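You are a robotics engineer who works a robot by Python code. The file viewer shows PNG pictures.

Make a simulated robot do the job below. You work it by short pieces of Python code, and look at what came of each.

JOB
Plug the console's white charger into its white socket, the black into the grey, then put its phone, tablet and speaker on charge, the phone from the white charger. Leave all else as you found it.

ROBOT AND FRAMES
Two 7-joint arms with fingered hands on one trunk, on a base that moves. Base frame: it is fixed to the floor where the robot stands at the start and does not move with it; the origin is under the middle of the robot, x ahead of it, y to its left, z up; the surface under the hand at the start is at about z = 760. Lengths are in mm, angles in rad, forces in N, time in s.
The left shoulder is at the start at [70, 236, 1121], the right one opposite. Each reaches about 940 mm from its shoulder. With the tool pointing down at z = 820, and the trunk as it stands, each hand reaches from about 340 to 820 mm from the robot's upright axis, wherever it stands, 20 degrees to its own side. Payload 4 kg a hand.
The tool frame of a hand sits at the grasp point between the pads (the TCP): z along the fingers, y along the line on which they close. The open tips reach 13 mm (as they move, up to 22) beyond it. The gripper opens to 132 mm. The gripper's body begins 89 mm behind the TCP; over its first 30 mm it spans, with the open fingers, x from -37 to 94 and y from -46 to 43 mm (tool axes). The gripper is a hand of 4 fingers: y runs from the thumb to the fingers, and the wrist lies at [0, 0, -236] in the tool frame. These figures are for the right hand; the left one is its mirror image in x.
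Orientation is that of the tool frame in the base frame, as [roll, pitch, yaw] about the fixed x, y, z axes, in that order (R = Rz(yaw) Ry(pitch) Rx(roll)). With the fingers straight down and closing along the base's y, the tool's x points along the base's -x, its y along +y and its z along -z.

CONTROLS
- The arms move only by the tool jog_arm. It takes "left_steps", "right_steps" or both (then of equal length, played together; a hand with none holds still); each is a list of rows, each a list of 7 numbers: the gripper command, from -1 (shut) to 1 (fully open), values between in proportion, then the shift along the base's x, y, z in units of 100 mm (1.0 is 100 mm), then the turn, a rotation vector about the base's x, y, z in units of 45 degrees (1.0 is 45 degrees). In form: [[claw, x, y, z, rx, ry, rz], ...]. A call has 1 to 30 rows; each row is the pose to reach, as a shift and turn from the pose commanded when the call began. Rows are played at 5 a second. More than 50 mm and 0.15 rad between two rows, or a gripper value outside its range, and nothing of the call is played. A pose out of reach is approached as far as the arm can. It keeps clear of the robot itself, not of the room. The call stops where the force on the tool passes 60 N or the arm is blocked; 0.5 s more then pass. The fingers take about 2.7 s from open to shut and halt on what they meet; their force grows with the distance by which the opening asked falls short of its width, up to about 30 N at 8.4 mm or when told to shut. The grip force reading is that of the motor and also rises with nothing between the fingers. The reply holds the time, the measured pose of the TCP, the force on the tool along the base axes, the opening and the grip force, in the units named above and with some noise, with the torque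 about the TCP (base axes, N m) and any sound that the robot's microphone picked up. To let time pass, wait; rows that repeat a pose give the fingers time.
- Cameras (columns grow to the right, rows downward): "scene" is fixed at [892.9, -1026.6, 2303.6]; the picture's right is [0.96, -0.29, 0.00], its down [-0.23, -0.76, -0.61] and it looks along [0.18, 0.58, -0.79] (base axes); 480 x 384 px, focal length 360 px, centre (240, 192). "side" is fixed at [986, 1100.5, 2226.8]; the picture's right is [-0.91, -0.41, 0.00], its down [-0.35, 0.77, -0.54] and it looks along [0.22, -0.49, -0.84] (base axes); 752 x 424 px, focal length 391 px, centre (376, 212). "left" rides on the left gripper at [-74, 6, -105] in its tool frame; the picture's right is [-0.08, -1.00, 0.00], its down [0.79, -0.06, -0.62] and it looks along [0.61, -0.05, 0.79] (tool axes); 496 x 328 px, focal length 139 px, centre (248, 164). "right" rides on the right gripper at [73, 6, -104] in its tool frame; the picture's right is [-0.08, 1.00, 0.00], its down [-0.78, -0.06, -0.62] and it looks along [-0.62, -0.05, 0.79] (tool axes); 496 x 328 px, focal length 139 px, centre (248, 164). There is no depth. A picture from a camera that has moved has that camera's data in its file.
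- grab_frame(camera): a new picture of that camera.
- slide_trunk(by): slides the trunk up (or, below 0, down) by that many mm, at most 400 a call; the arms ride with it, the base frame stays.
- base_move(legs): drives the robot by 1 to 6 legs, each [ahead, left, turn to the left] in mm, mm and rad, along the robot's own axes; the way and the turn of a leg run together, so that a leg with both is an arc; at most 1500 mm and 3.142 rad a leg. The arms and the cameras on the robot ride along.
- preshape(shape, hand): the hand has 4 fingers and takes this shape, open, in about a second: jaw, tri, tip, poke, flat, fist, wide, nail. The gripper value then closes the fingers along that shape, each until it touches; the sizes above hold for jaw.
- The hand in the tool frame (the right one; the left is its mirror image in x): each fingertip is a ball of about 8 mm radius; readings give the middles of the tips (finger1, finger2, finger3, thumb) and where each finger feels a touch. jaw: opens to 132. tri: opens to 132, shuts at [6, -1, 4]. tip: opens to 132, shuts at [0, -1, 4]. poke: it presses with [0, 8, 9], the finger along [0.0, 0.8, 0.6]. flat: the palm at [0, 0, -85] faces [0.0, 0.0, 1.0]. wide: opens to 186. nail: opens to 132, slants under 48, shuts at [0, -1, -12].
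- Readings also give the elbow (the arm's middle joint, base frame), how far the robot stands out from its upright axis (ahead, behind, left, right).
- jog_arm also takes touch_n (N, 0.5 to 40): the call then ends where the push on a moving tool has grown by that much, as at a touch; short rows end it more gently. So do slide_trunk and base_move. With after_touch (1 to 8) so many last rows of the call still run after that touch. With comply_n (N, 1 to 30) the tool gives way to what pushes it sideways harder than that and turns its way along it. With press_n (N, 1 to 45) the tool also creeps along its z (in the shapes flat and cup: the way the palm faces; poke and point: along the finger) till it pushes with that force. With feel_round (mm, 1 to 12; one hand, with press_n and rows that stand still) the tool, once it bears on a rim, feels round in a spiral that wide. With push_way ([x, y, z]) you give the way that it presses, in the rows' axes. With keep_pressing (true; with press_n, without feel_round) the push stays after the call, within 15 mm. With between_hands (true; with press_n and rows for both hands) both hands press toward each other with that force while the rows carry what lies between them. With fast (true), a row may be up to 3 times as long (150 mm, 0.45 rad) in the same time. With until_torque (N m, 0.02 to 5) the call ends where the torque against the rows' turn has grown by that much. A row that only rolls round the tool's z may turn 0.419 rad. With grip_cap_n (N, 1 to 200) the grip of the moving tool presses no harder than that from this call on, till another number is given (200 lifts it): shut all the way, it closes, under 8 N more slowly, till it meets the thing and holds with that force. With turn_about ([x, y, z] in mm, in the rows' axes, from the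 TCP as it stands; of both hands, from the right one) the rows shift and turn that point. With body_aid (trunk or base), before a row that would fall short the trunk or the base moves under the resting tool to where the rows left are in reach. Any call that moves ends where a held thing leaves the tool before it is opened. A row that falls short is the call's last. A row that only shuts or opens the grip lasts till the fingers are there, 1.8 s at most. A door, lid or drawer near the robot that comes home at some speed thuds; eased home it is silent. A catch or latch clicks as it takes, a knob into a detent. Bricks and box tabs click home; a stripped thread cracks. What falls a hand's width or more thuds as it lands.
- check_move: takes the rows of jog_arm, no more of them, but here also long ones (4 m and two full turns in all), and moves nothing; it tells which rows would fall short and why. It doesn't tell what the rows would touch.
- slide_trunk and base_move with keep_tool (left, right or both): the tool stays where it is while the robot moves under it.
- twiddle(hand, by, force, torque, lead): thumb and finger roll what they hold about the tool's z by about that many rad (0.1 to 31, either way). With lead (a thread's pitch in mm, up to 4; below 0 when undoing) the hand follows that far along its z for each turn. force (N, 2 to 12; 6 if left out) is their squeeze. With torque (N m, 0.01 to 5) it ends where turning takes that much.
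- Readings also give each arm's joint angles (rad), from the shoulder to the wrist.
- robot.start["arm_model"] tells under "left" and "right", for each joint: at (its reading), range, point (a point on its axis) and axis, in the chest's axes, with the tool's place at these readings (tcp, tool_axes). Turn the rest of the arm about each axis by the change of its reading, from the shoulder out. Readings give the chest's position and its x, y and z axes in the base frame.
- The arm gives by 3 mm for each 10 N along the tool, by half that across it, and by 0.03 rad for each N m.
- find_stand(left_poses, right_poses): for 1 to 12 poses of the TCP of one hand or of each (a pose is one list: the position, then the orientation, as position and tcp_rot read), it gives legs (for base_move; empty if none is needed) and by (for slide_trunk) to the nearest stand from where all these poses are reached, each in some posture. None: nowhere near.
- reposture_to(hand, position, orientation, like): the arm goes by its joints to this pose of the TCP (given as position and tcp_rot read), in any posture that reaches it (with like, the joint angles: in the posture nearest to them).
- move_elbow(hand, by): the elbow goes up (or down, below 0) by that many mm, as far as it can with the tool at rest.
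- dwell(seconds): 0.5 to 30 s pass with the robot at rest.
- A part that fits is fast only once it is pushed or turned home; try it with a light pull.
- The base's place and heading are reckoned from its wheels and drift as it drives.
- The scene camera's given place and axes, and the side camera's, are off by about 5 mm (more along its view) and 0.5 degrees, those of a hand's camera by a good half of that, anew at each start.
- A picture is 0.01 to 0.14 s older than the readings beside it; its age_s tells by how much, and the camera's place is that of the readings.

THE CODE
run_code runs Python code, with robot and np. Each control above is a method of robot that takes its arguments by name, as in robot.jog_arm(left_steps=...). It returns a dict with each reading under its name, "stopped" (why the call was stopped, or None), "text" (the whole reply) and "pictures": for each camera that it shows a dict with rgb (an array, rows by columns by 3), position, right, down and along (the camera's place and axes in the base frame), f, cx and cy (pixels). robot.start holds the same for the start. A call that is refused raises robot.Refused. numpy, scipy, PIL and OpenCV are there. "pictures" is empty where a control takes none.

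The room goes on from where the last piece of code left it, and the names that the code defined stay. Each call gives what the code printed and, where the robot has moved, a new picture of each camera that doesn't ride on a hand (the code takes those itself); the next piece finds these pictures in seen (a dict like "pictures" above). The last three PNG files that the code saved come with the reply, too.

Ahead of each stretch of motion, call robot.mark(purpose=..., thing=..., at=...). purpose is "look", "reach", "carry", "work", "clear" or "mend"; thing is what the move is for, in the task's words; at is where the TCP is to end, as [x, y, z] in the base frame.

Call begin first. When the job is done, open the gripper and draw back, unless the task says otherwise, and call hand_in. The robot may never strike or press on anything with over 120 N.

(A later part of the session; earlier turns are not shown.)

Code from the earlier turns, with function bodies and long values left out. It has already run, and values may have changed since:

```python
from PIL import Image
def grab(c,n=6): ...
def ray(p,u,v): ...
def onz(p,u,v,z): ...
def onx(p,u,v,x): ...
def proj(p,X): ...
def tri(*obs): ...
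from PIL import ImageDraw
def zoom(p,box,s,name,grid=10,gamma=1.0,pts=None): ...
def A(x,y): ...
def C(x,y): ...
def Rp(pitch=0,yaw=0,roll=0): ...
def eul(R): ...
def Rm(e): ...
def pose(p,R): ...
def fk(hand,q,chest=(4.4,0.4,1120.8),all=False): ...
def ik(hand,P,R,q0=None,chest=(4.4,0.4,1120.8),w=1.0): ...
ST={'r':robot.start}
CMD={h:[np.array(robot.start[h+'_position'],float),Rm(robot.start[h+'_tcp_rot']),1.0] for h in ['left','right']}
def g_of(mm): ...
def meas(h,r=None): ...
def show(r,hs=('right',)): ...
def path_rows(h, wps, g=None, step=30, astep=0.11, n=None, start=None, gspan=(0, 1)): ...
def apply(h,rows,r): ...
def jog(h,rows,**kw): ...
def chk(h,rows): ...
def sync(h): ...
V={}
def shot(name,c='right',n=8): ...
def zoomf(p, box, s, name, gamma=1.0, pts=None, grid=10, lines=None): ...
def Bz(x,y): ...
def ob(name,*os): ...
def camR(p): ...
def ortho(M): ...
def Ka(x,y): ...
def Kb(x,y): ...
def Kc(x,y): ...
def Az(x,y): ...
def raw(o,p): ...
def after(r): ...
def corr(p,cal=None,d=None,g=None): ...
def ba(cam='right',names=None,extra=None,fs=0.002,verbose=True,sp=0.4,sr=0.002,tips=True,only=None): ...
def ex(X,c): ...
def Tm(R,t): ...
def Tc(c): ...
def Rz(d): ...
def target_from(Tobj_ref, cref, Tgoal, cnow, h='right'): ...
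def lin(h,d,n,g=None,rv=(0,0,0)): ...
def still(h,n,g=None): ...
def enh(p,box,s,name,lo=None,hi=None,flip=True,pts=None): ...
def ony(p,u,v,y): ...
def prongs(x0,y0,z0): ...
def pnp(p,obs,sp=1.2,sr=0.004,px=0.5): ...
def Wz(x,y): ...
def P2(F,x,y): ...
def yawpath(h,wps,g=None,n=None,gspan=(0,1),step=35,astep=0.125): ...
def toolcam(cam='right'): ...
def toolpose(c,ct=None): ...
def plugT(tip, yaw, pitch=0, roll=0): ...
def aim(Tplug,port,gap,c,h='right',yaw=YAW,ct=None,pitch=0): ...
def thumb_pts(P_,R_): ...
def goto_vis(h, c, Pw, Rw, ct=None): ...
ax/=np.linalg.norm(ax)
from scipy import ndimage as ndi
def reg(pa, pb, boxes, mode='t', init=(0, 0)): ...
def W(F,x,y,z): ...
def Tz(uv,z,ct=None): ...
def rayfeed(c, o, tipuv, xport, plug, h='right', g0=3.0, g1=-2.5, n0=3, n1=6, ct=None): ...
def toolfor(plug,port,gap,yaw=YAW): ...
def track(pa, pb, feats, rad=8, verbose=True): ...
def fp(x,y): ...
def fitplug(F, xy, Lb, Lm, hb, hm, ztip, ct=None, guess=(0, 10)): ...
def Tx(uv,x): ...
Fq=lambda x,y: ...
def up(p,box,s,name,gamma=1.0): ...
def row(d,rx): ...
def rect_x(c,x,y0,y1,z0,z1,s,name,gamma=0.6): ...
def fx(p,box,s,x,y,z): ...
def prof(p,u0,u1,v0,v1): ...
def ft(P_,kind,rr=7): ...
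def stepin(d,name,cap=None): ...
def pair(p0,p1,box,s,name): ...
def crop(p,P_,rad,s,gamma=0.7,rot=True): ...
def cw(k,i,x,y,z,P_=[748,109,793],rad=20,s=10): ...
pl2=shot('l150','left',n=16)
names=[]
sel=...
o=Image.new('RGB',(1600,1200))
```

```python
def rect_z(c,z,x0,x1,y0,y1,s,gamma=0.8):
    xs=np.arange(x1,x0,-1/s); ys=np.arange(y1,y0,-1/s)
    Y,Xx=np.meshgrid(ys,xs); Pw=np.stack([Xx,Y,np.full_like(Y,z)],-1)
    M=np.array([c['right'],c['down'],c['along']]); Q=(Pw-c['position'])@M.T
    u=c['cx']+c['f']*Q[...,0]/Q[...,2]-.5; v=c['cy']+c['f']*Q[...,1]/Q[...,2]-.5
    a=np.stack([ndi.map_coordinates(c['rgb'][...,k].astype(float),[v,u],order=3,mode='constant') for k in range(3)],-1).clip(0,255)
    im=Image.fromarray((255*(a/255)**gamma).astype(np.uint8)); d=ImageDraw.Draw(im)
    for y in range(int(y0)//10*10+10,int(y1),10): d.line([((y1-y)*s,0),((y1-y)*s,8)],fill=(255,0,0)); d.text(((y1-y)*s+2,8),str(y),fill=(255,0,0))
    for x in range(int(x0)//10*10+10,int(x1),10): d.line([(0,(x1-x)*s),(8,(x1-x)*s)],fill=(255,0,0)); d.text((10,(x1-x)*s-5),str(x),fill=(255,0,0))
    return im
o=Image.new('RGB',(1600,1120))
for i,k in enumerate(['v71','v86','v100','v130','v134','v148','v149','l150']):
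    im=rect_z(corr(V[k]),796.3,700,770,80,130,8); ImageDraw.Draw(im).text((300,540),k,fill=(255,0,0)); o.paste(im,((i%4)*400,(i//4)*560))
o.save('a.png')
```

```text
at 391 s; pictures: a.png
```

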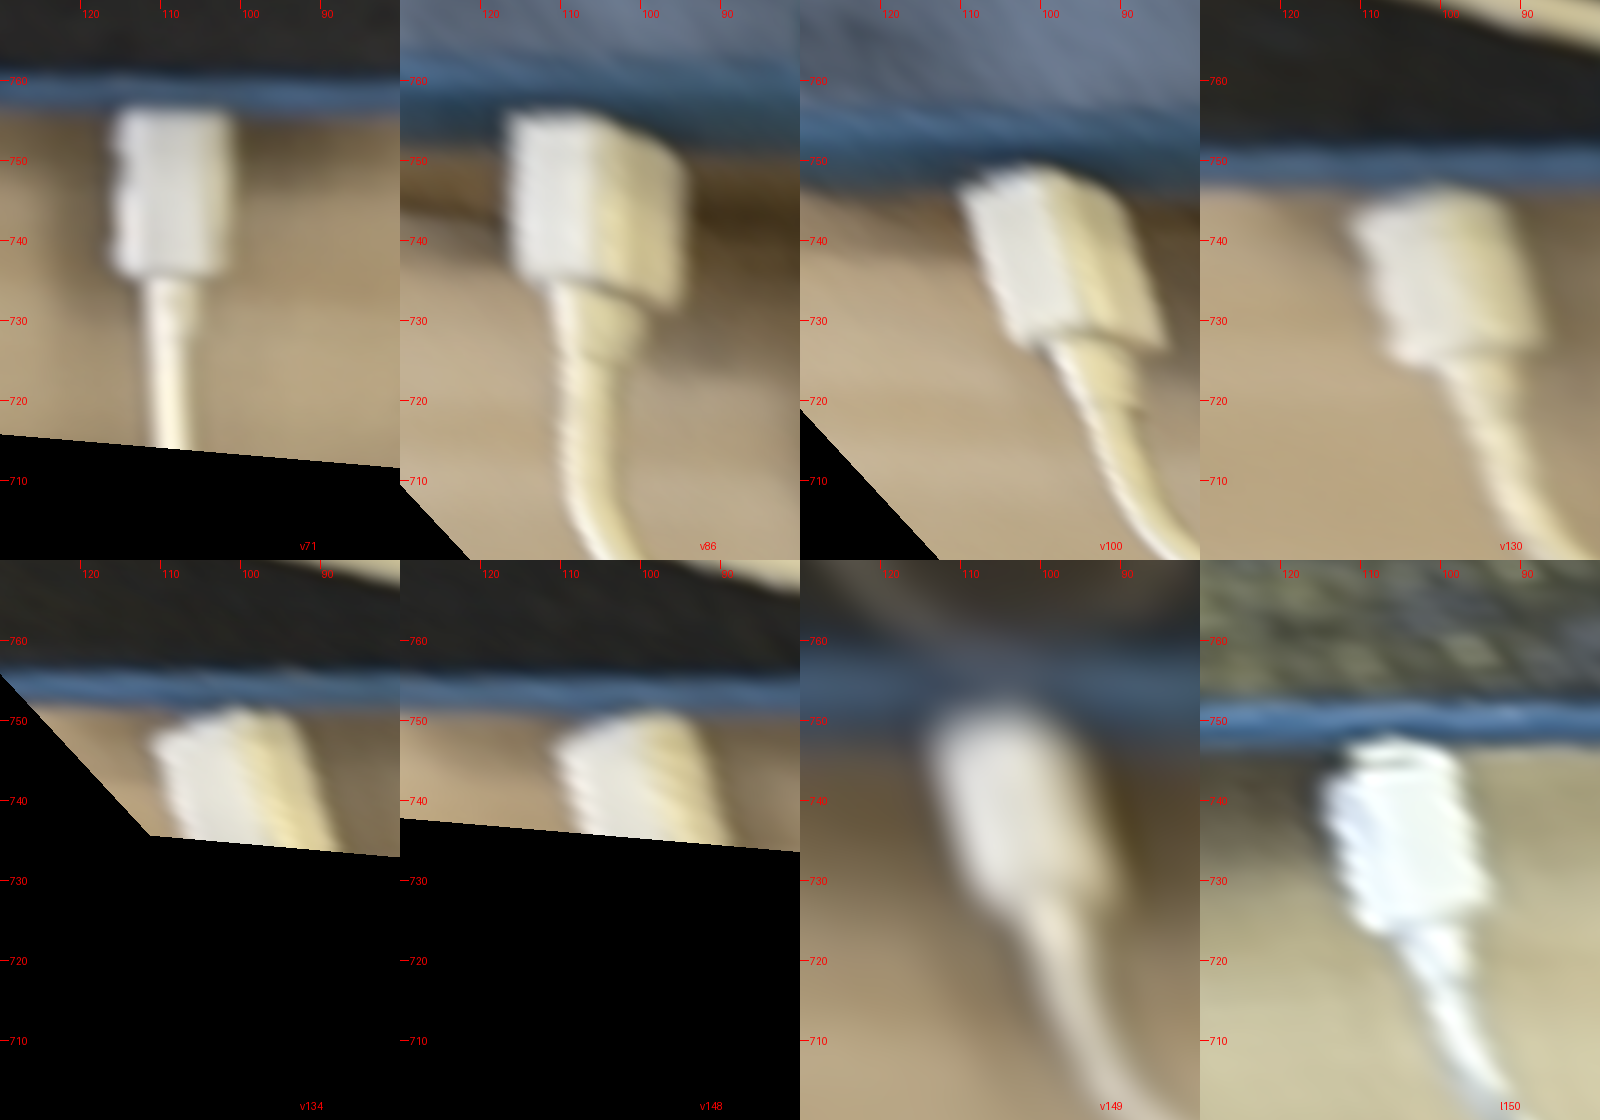

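```python
robot.mark(purpose='mend',thing='phone cable plug in the phone',at=[733,105,825])
r=robot.preshape(shape='tip',hand='right'); ST['r']=r; sync('right'); CMD['right'][2]=1.0
rows=yawpath('right',[((675,50,985),(0,6,0)),((722,100,890),(0,12,0)),((732,105,822),(0,13,0))],g=g_of(24),gspan=(0,0.75),n=18)
print(robot.check_move(right_steps=rows)['text'][:300])
r=jog('right',rows)
print(r['right_fingertips'])
p=shot('v151',n=8)
F=zoomf(p,(205,110,290,190),11,'a.png',gamma=0.9)
F0=zoomf(p,(0,0,496,328),2.4,'b.png',gamma=0.7,grid=40)
rect_z(corr(p),796.5,700,770,75,135,12,gamma=1.2).save('c.png')
```

```text
every row is in reach
right fingertips at the last pose, as now bent (base frame): [[686.0, 199.0, 833.0], [715.0, 176.0, 816.0], [731.0, 209.0, 833.0], [748.0, 30.0, 816.0]]
t 395.6 stopped None
right [731.1 104.4 820.2] pitch,roll,yaw [-0.11  0.03 13.1 ] F [0.2, -0.5, 0.1] T [0.0, 0.03, -0.01] open 23.8 gf 0.1 q [1.829, -0.148, -2.157, 1.518, -0.956, 0.284, 1.452]
  | right joints allow a turn about the tool's z of: [1.745, -2.094]
[[22.8, 99.0, -9.2], [0.3, 20.8, 6.5], [-23.1, 103.1, -12.6], [0.4, -21.6, 3.3]]
at 396 s; pictures: scene, side, a.png, b.png, c.png
```

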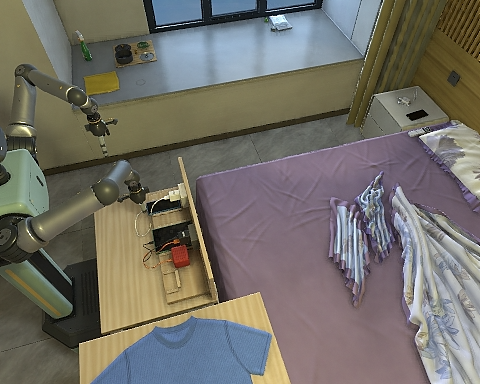

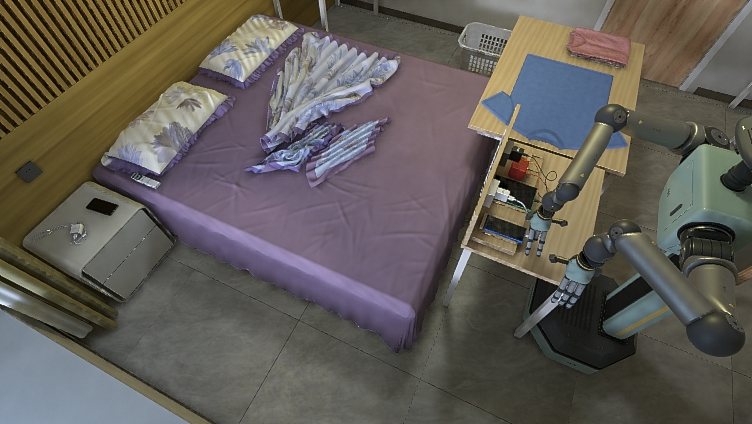

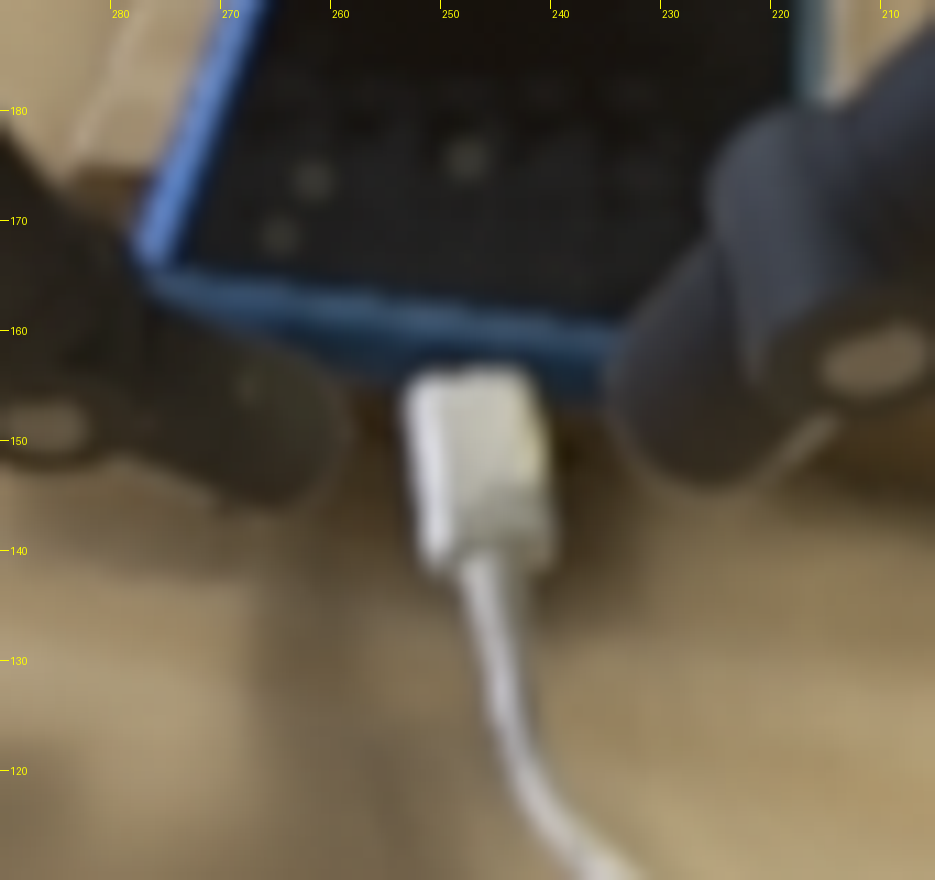

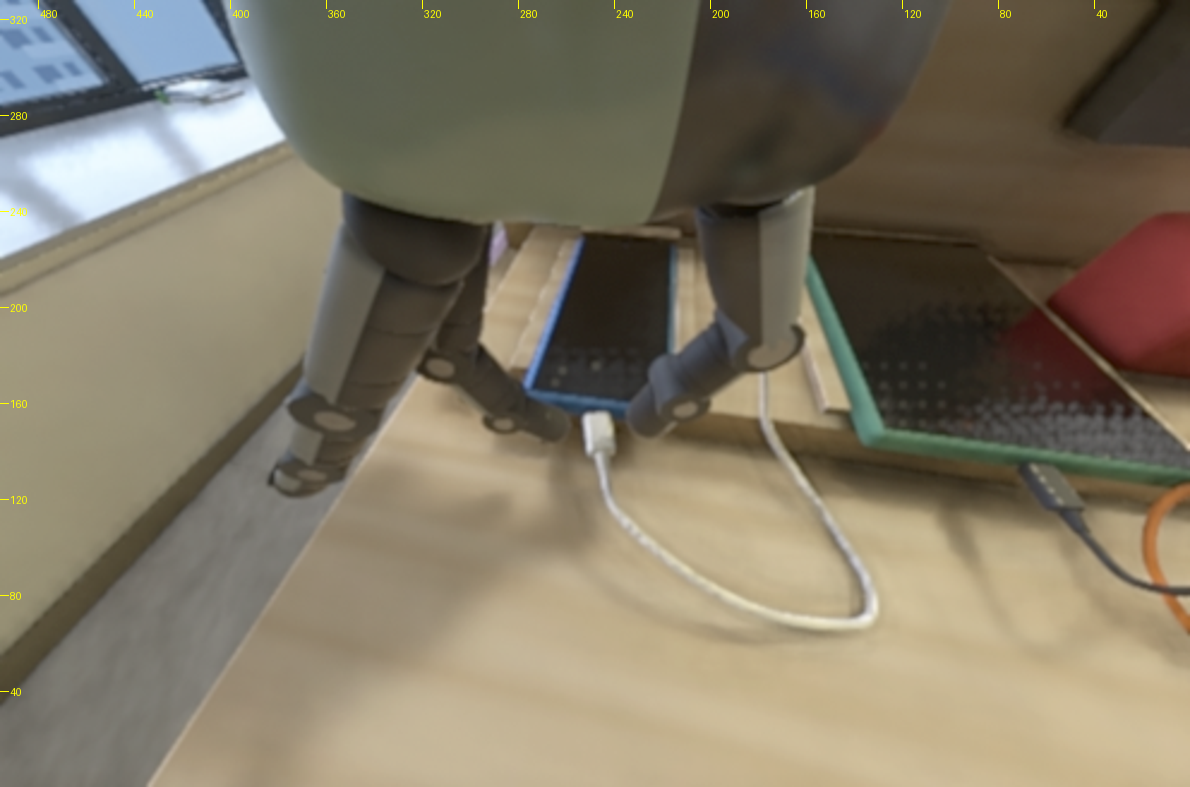

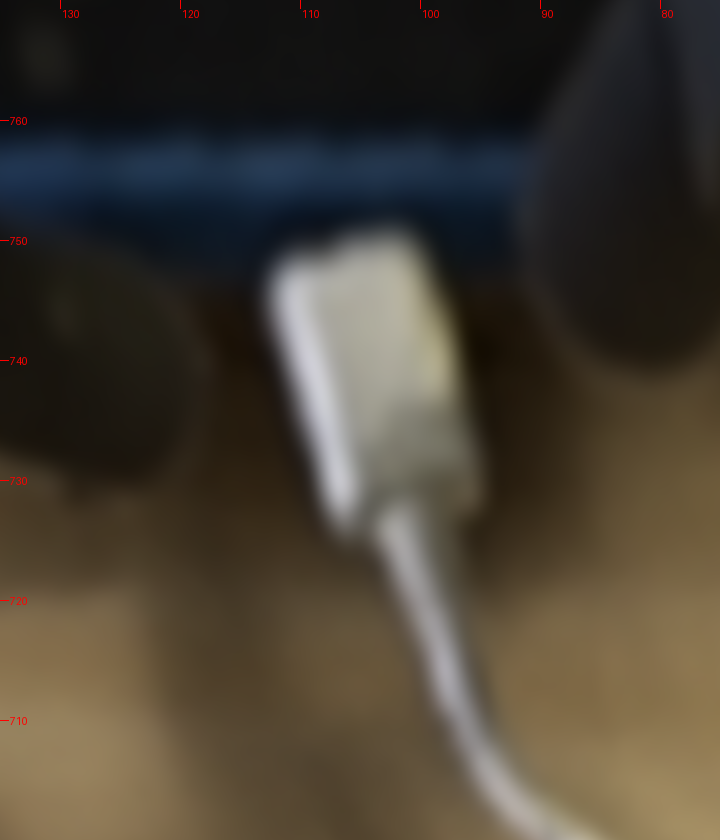

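```python
c=corr(V['v151']); print(toolpose(c)[:3,3].round(1))
hd=np.radians(17); u_=np.array([np.cos(hd),np.sin(hd),0]); l_=np.array([-np.sin(hd),np.cos(hd),0])
Pw=np.array([749.3,106.3,798.2])-u_*14+l_*0.7
Pt,Rt=goto_vis('right',c,Pw,Rp(0,15.5,0))
robot.mark(purpose='mend',thing='phone cable plug in the phone',at=np.round(Pt).tolist())
r=jog('right',path_rows('right',[(Pt+[0,0,10],Rt),(Pt,Rt)],g=g_of(20),gspan=(0,0.5),n=6),touch_n=3)
p=shot('v152',n=8); print(toolpose(corr(p))[:3,3].round(1),r['right_fingertips'])
F=zoomf(p,(210,125,285,190),12,'a.png',gamma=0.9)
o=Image.new('RGB',(1600,1120))
for i,(k,z,x0,y0) in enumerate([('v151',797.5,700,-116),('v148',797.5,700,-116),('v130',797.5,700,-116),('v149',797.5,700,-116),('v71',933.6,825,22),('v130',933.6,825,22),('v148',933.6,825,22),('v134',933.6,825,22)]):
    im=rect_z(corr(V[k]),z,x0,x0+70,y0,y0+50,8,gamma=0.7 if i<4 else 1.1); ImageDraw.Draw(im).text((300,540),k,fill=(255,0,0)); o.paste(im,((i%4)*400,(i//4)*560))
o.save('b.png')
```

```text
[730.5 104.8 821.5]
t 397.1 stopped None
right [736.9 102.  797. ] pitch,roll,yaw [ 0.4  -0.03 15.27] F [-0.9, 0.0, 0.7] T [-0.01, 0.01, 0.03] open 20.5 gf 0.0 q [1.768, -0.148, -2.168, 1.48, -0.956, 0.237, 1.381]
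  | right_touch: [-, -, -, [-9.3, -27.7, -4.1]]
  | right joints allow a turn about the tool's z of: [1.92, -4.712]
[735.4 103.4 797.5] [[23.7, 103.6, -12.0], [0.0, 17.8, 4.5], [-22.9, 101.4, -11.8], [-0.1, -20.0, 3.3]]
at 397 s; pictures: scene, side, a.png, b.png
```

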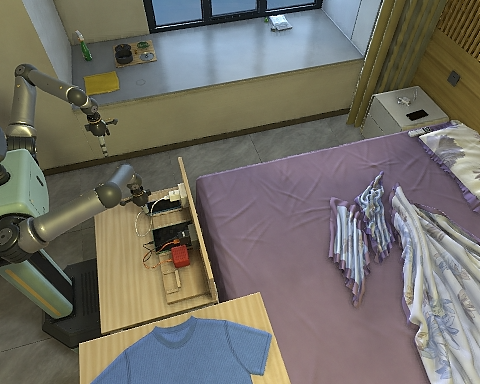

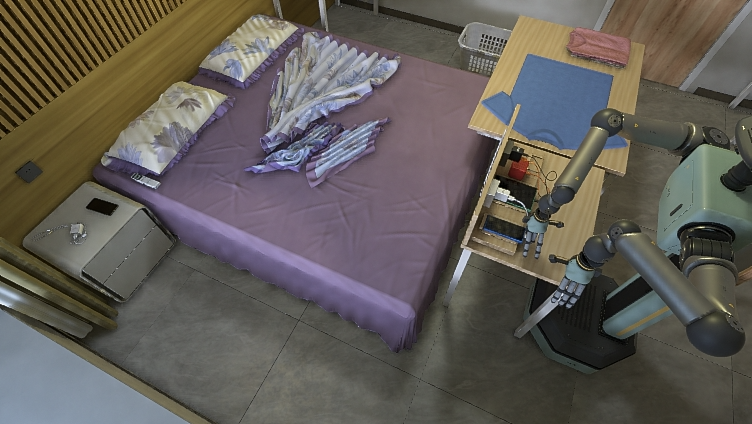

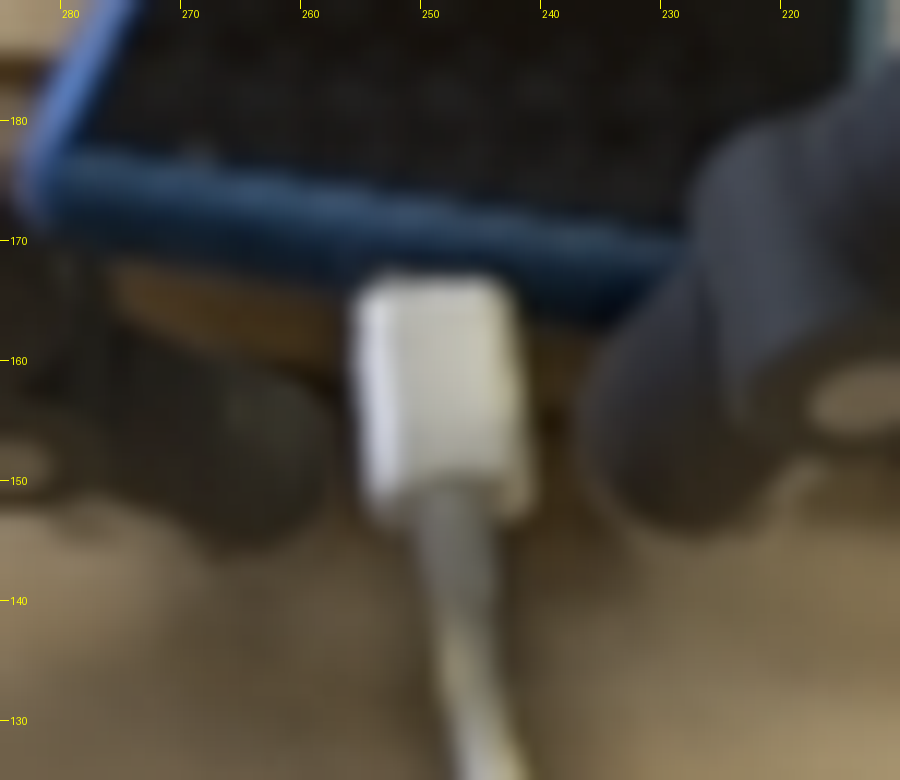

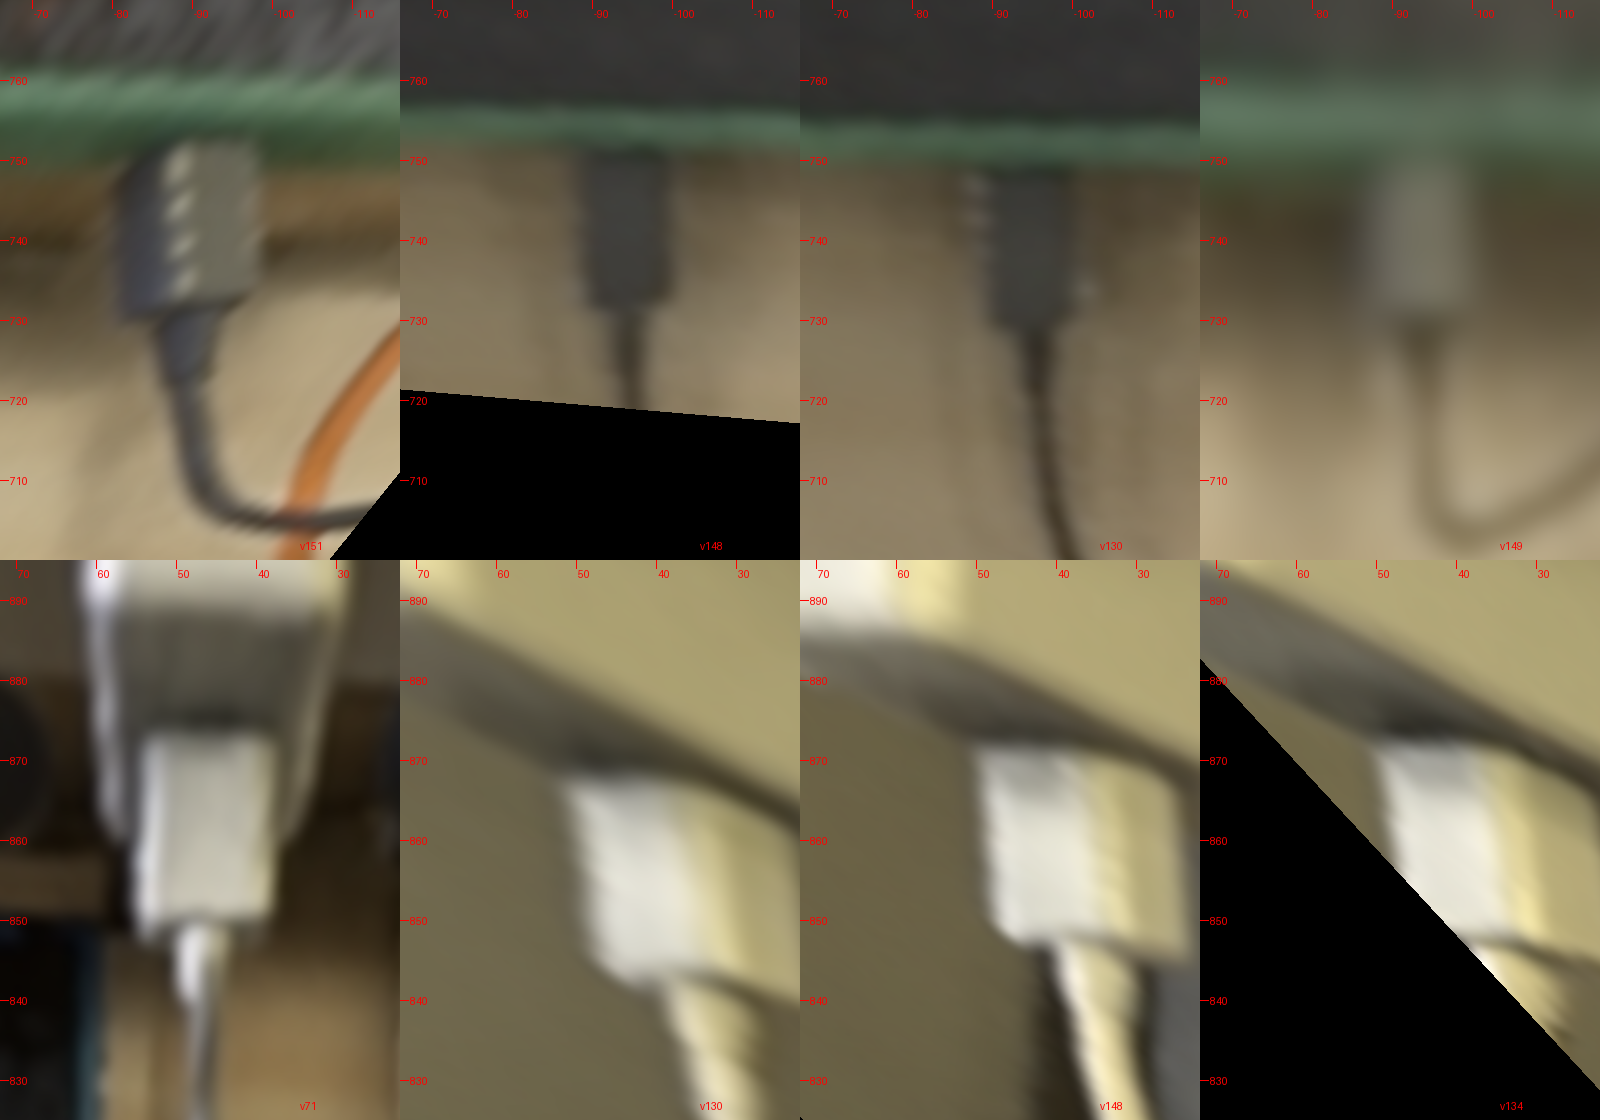

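```python
c2=corr(V['v152']); c1=corr(V['v151'])
F1=zoomf(V['v151'],(205,110,290,190),11,'b.png',gamma=0.9)
Ti=np.linalg.inv(toolpose(c2))
for nm,a,b in [('shoulder',(436,280),(468,372)),('rear top',(445,482),(483,545))]:
    t=tri((c2,*F(*a)[1:]),(c1,*F1(*b)[1:])); print(nm,t,(Ti@np.r_[t[0],1])[:3].round(1))
for z in (0,1,2,3):
    print(z,Tz(F(436,280)[1:],z).round(1),Tz(F(445,482)[1:],z).round(1),'w',np.linalg.norm(Tz(F(356,380)[1:],z+1)-Tz(F(522,380)[1:],z+1)).round(1))
# compare with the earlier, successful pinch on the same plug
F2=zoomf(V['v56'],(210,125,285,190),12,'b.png',gamma=0.9)
F3=zoomf(V['v57'],(210,125,285,190),12,'c.png',gamma=0.9)
```

```text
shoulder (array([744.63388918, 105.67270508, 803.97731884]), [[0.3, -0.1], [-0.2, 0.1]]) [-9.6 -0.2 -6.4]
rear top (array([722.94762267, 100.80345157, 808.14773492]), [[0.4, -0.2], [-0.4, 0.2]]) [ 12.6   0.8 -10.7]
0 [-14.9  -0.8  -0. ] [ 5.6 -0.1 -0. ] w 13.8
1 [-15.8  -0.9   1. ] [ 5.  -0.1  1. ] w 13.9
2 [-16.6  -0.9   2. ] [ 4.4 -0.2  2. ] w 14.0
3 [-17.4  -1.    3. ] [ 3.7 -0.2  3. ] w 14.2
at 397 s; pictures: b.png, c.png
```

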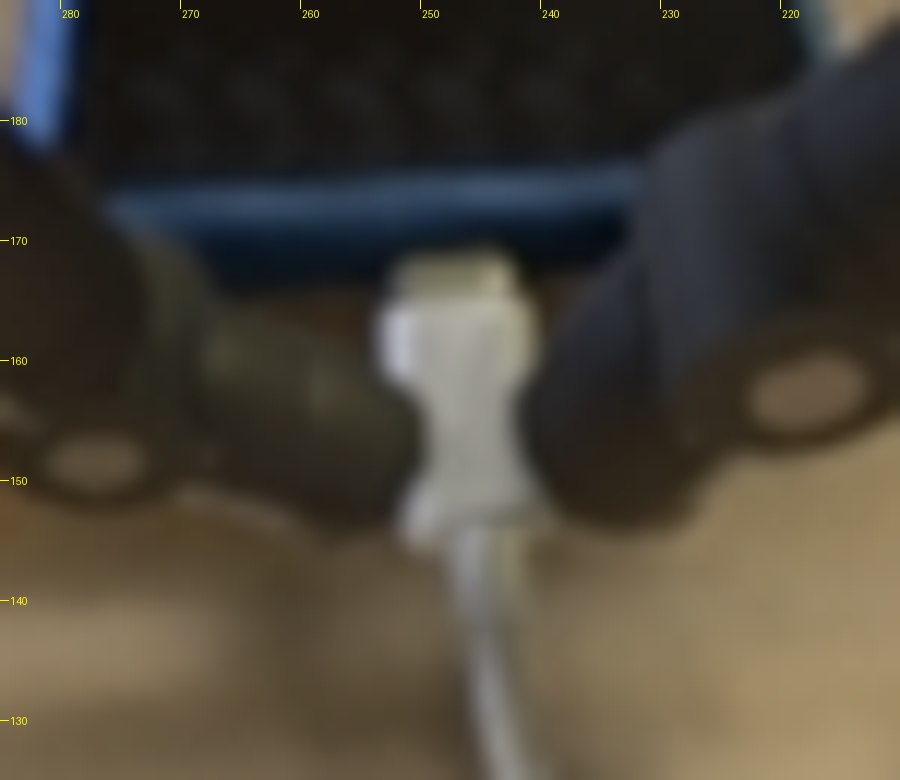

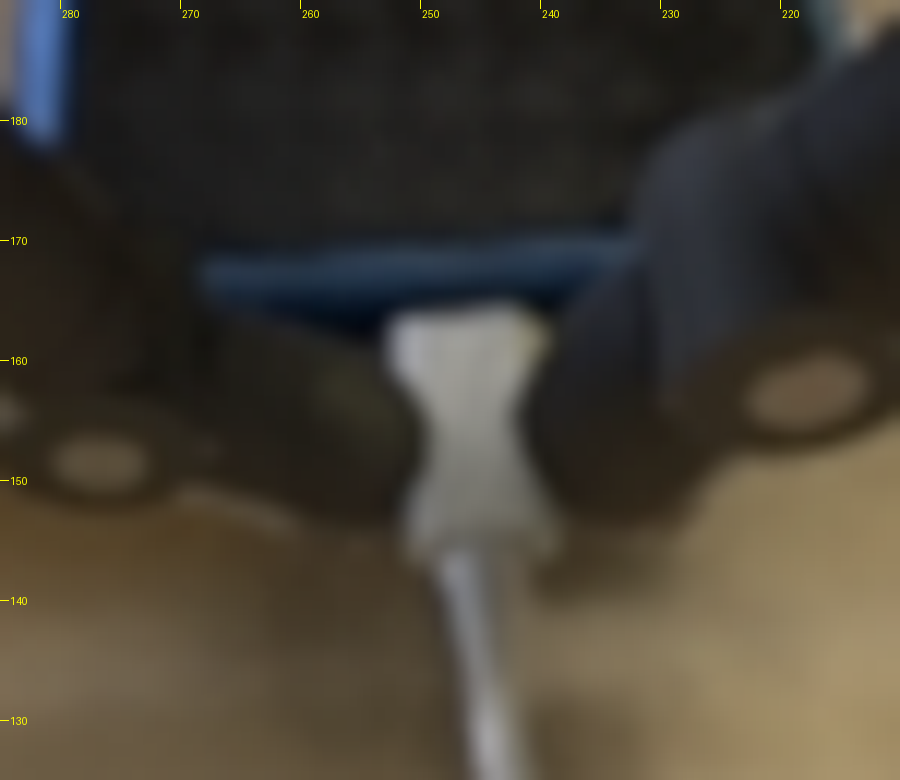

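```python
for nm,(x,y) in dict(fl=(188,262),l2=(268,5),r1=(797,95),r2=(800,5),f2=(620,322)).items(): print(nm,W(F1,x,y,800).round(1))
P,R=CMD['right'][:2]
d=R@np.array([-1.8,0.9,0])
g16=g_of(16)
rows=[[g16,*(d*0.6/100).tolist(),0,0,-3.5/45],[g_of(13),*(d/100).tolist(),0,0,-6/45]]+[[-1,*(d/100).tolist(),0,0,-6/45]]*2
r=jog('right',rows,grip_cap_n=28)
if r['right_grasp_force']<22: r=jog('right',still('right',2,-1))
p=shot('v153',n=8); print(toolpose(corr(p))[:3,3].round(1),r['right_fingertips'])
F=zoomf(p,(210,125,285,190),12,'a.png',gamma=0.9)
rect_z(corr(p),796,705,775,65,150,10,gamma=0.9).save('b.png')
```

```text
fl [757.2 139.6 800. ]
l2 [800.4 140.8 800. ]
r1 [794.6  72.8 800. ]
r2 [811.3  72.8 800. ]
f2 [756.4  91.  800. ]
t 398.7 stopped None
right [736.3 104.7 796.1] pitch,roll,yaw [ 0.11 -0.03  9.66] F [-1.1, 0.5, 0.2] T [0.02, 0.02, -0.02] open 13.4 gf 27.8 q [1.751, -0.148, -2.15, 1.461, -0.984, 0.236, 1.461]
  | left_mean force: [-0.07, 0.05, -0.04]
  | right_mean force: [-0.5, 0.34, 0.18]
  | right_touch: [-, [-0.3, 7.1, 3.2], -, [-0.5, -4.4, 2.0]]
  | right joints allow a turn about the tool's z of: [1.745, -2.269]
[738.1 103.9 797.2] [[23.1, 85.1, 1.5], [0.3, 11.0, 3.4], [-22.1, 89.2, -0.8], [0.6, -12.0, 2.3]]
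at 399 s; pictures: scene, side, a.png, b.png
```

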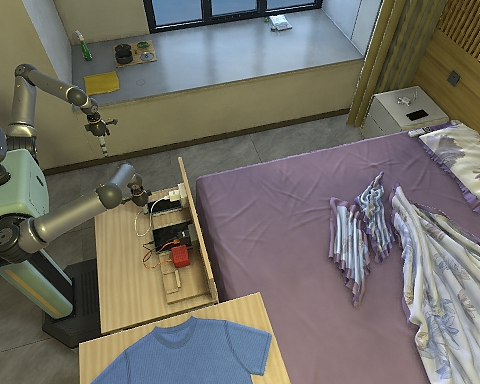

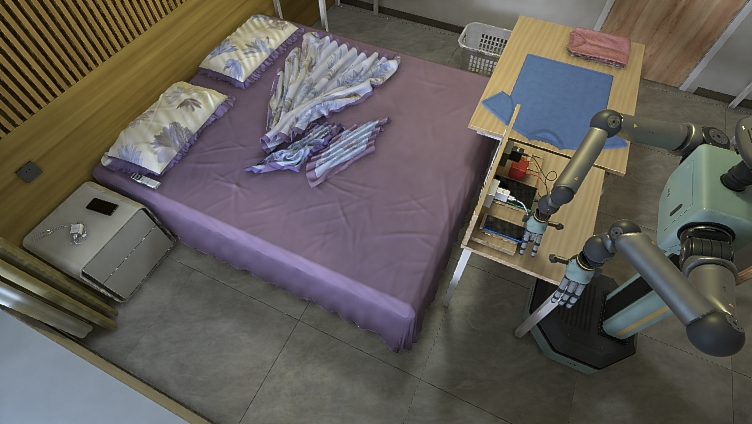

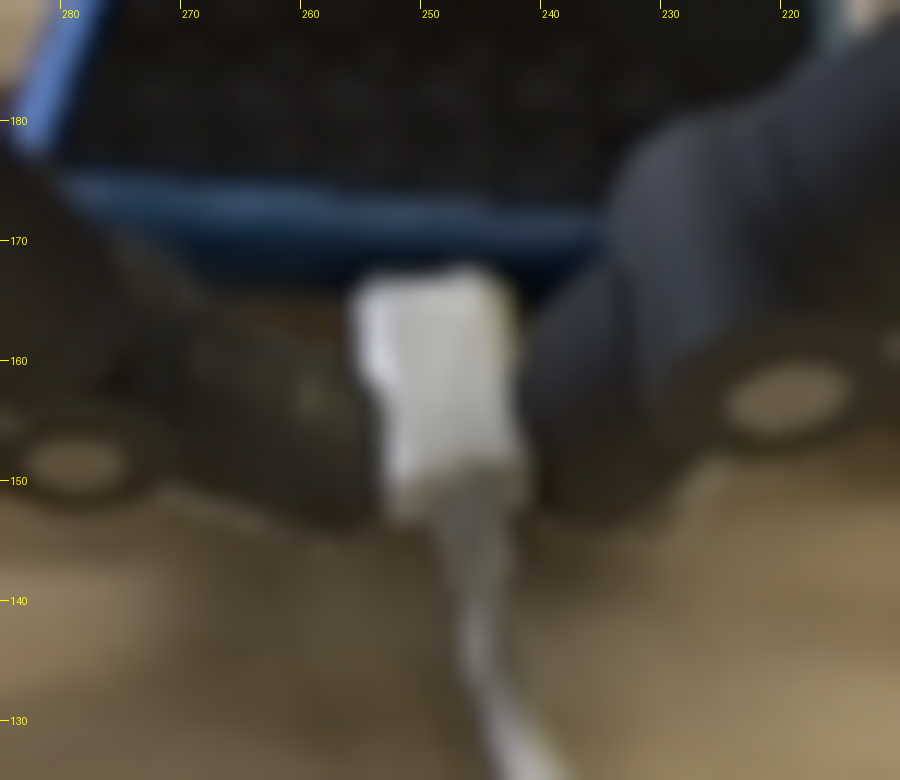

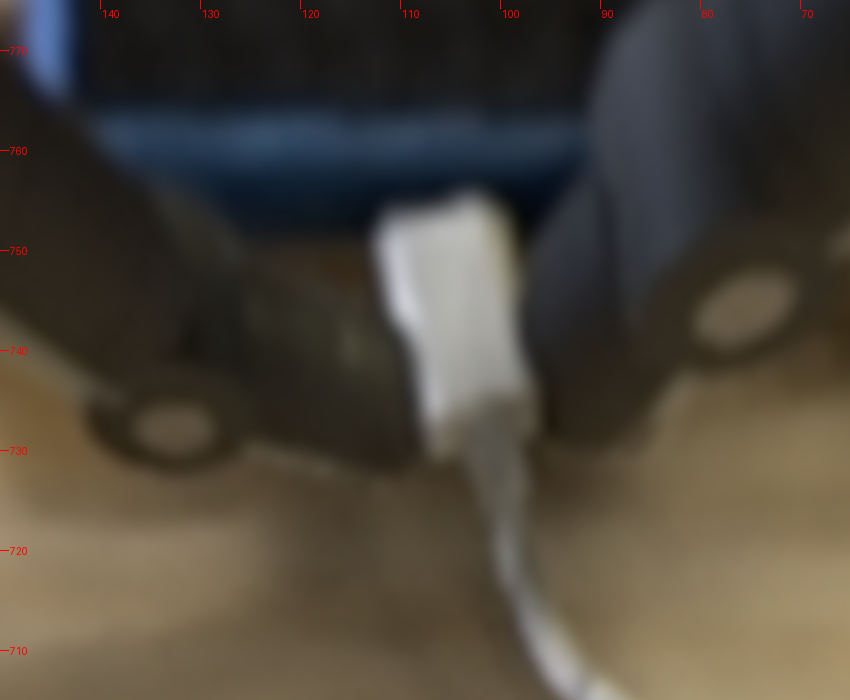

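```python
robot.mark(purpose='mend',thing='phone cable plug in the phone',at=[742,108,797])
rows=[[-1,0,0,0,0,0,-14.0*(i+1)/7/45] for i in range(7)]+[[-1,0,0,0,0,0,-14.0/45]]
r=robot.jog_arm(right_steps=rows,turn_about=[16,2.4,-4],press_n=4,push_way=ax.tolist(),grip_cap_n=30); after(r)
p=shot('v154',n=8); print(toolpose(corr(p))[:3,3].round(1),r['right_fingertips'])
F=zoomf(p,(210,125,285,190),12,'a.png',gamma=0.9)
rect_z(corr(p),796,705,775,65,150,10,gamma=0.9).save('b.png')
```

```text
t 400.6 stopped None
left [ 628.9  389.9 1029.1] pitch,roll,yaw [-0.06 -0.03 -0.03] F [0.1, 0.3, 0.2] T [0.0, 0.0, -0.02] open 131.8 gf 0.1 q [2.817, 1.141, -2.56, 2.29, -1.456, 0.447, -2.204]
right [737.4 108.5 796.8] pitch,roll,yaw [-0.06 -0.03 -4.5 ] F [-4.0, 2.0, -0.5] T [0.01, 0.02, 0.05] open 13.4 gf 29.8 q [1.71, -0.141, -2.1, 1.428, -1.042, 0.211, 1.665]
  | right_touch: [-, [0.1, 6.7, 2.4], -, [0.6, -5.3, 1.4]]
  | right joints allow a turn about the tool's z of: [1.571, -2.443]
[257.5, 25.2, -0.004] [257.2, 25.9, 1211.4]
[739.  109.1 797.1] [[23.3, 79.1, 2.6], [0.3, 11.0, 3.4], [-22.1, 89.2, -0.8], [0.6, -12.0, 2.3]]
at 401 s; pictures: scene, side, a.png, b.png
```

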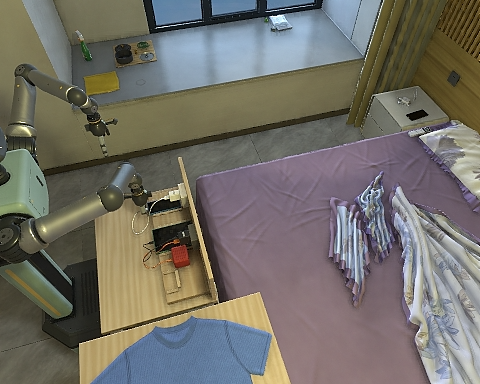

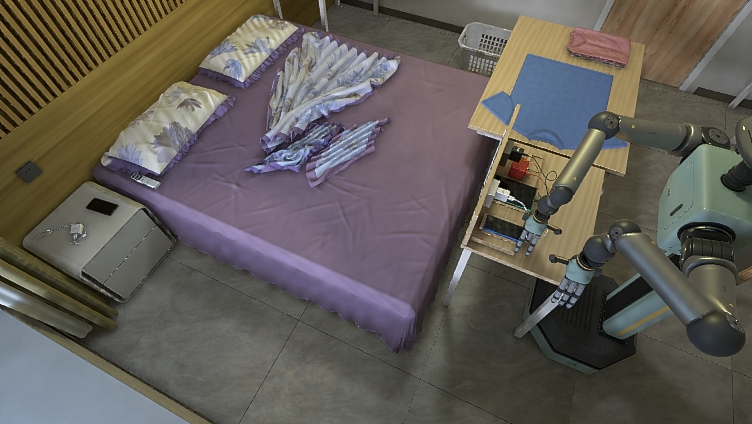

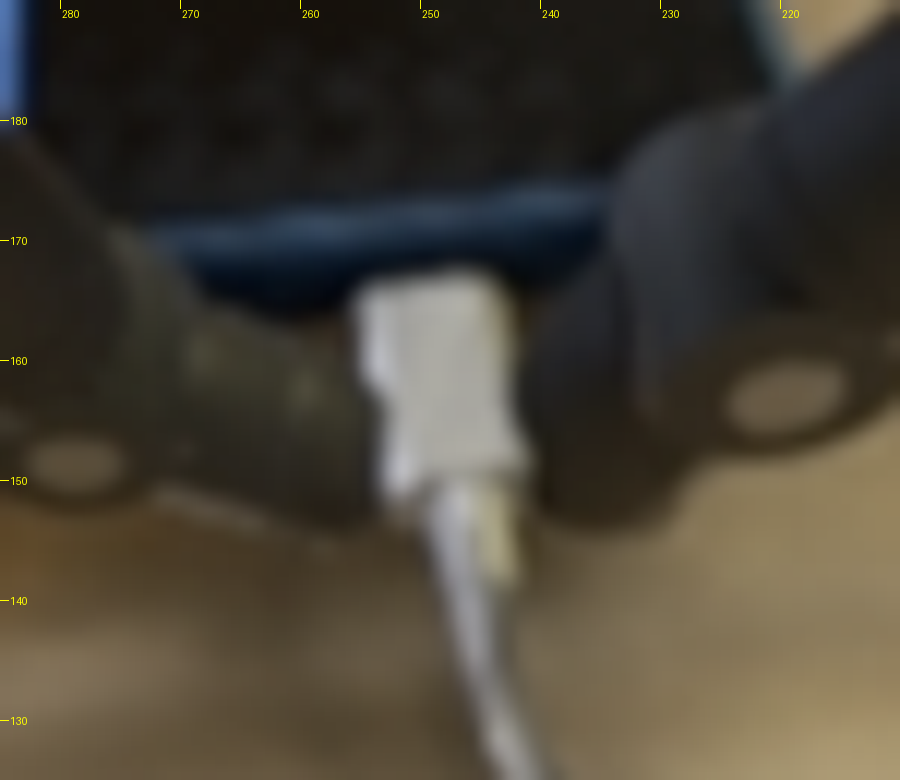

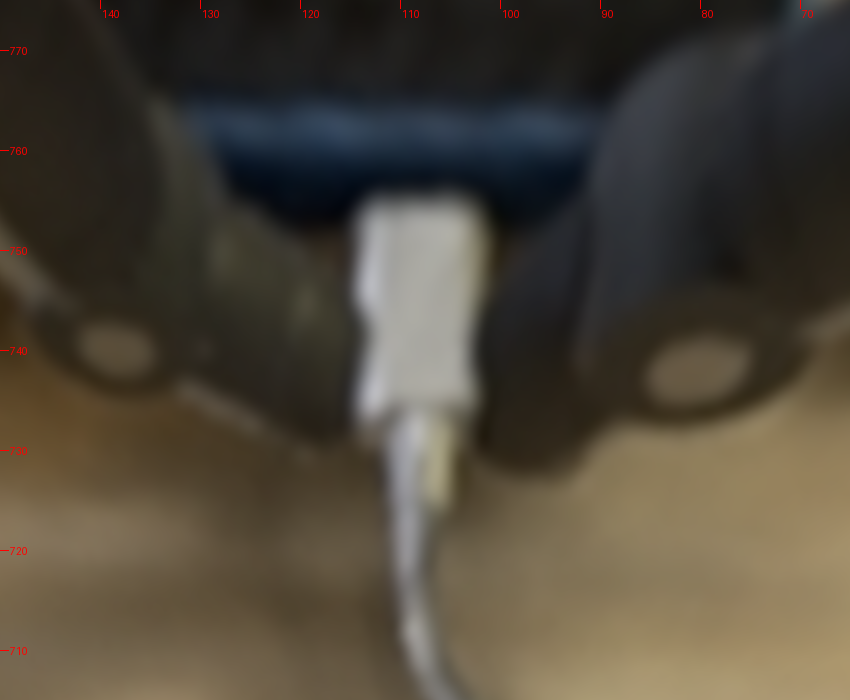

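```python
r=robot.jog_arm(right_steps=[[-1,0,0.006,0,0,0,0]]*8,press_n=15,push_way=ax.tolist()); after(r)
p=shot('v155',n=8); print(toolpose(corr(p))[:3,3].round(1),r['right_fingertips'])
F=zoomf(p,(210,125,285,190),12,'a.png',gamma=0.9)
o=Image.new('RGB',(1500,700))
for i,k in enumerate(['v57','v154','v155']): o.paste(rect_z(corr(V[k]),796,705,775,85,135,10,gamma=0.9),(i*500,0))
o.save('b.png')
```

```text
t 402.3 stopped None
left [ 629.9  390.3 1029.1] pitch,roll,yaw [-0.06 -0.03 -0.03] F [0.3, 0.2, 0.9] T [0.0, -0.02, 0.02] open 131.8 gf 0.1 q [2.815, 1.14, -2.56, 2.288, -1.454, 0.447, -2.204]
right [742.3 109.3 796.4] pitch,roll,yaw [-0.46 -0.15 -4.33] F [-14.4, 0.8, -0.5] T [0.0, 0.04, 0.0] open 13.3 gf 30.5 q [1.705, -0.15, -2.105, 1.395, -1.042, 0.23, 1.644]
  | left_mean force: [-0.08, 0.18, 0.09]
  | right_mean force: [-12.18, 1.02, -0.05]
  | right_touch: [-, [-0.4, 7.0, 3.1], -, [0.7, -5.1, 2.0]]
  | right joints allow a turn about the tool's z of: [1.571, -4.887]
[257.4, 25.1, -0.004] [256.0, 24.5, 1211.0]
[741.9 109.6 796.3] [[23.3, 78.4, 4.3], [0.3, 11.0, 3.4], [-22.1, 89.2, -0.8], [0.6, -12.0, 2.3]]
at 402 s; pictures: scene, side, a.png, b.png
```

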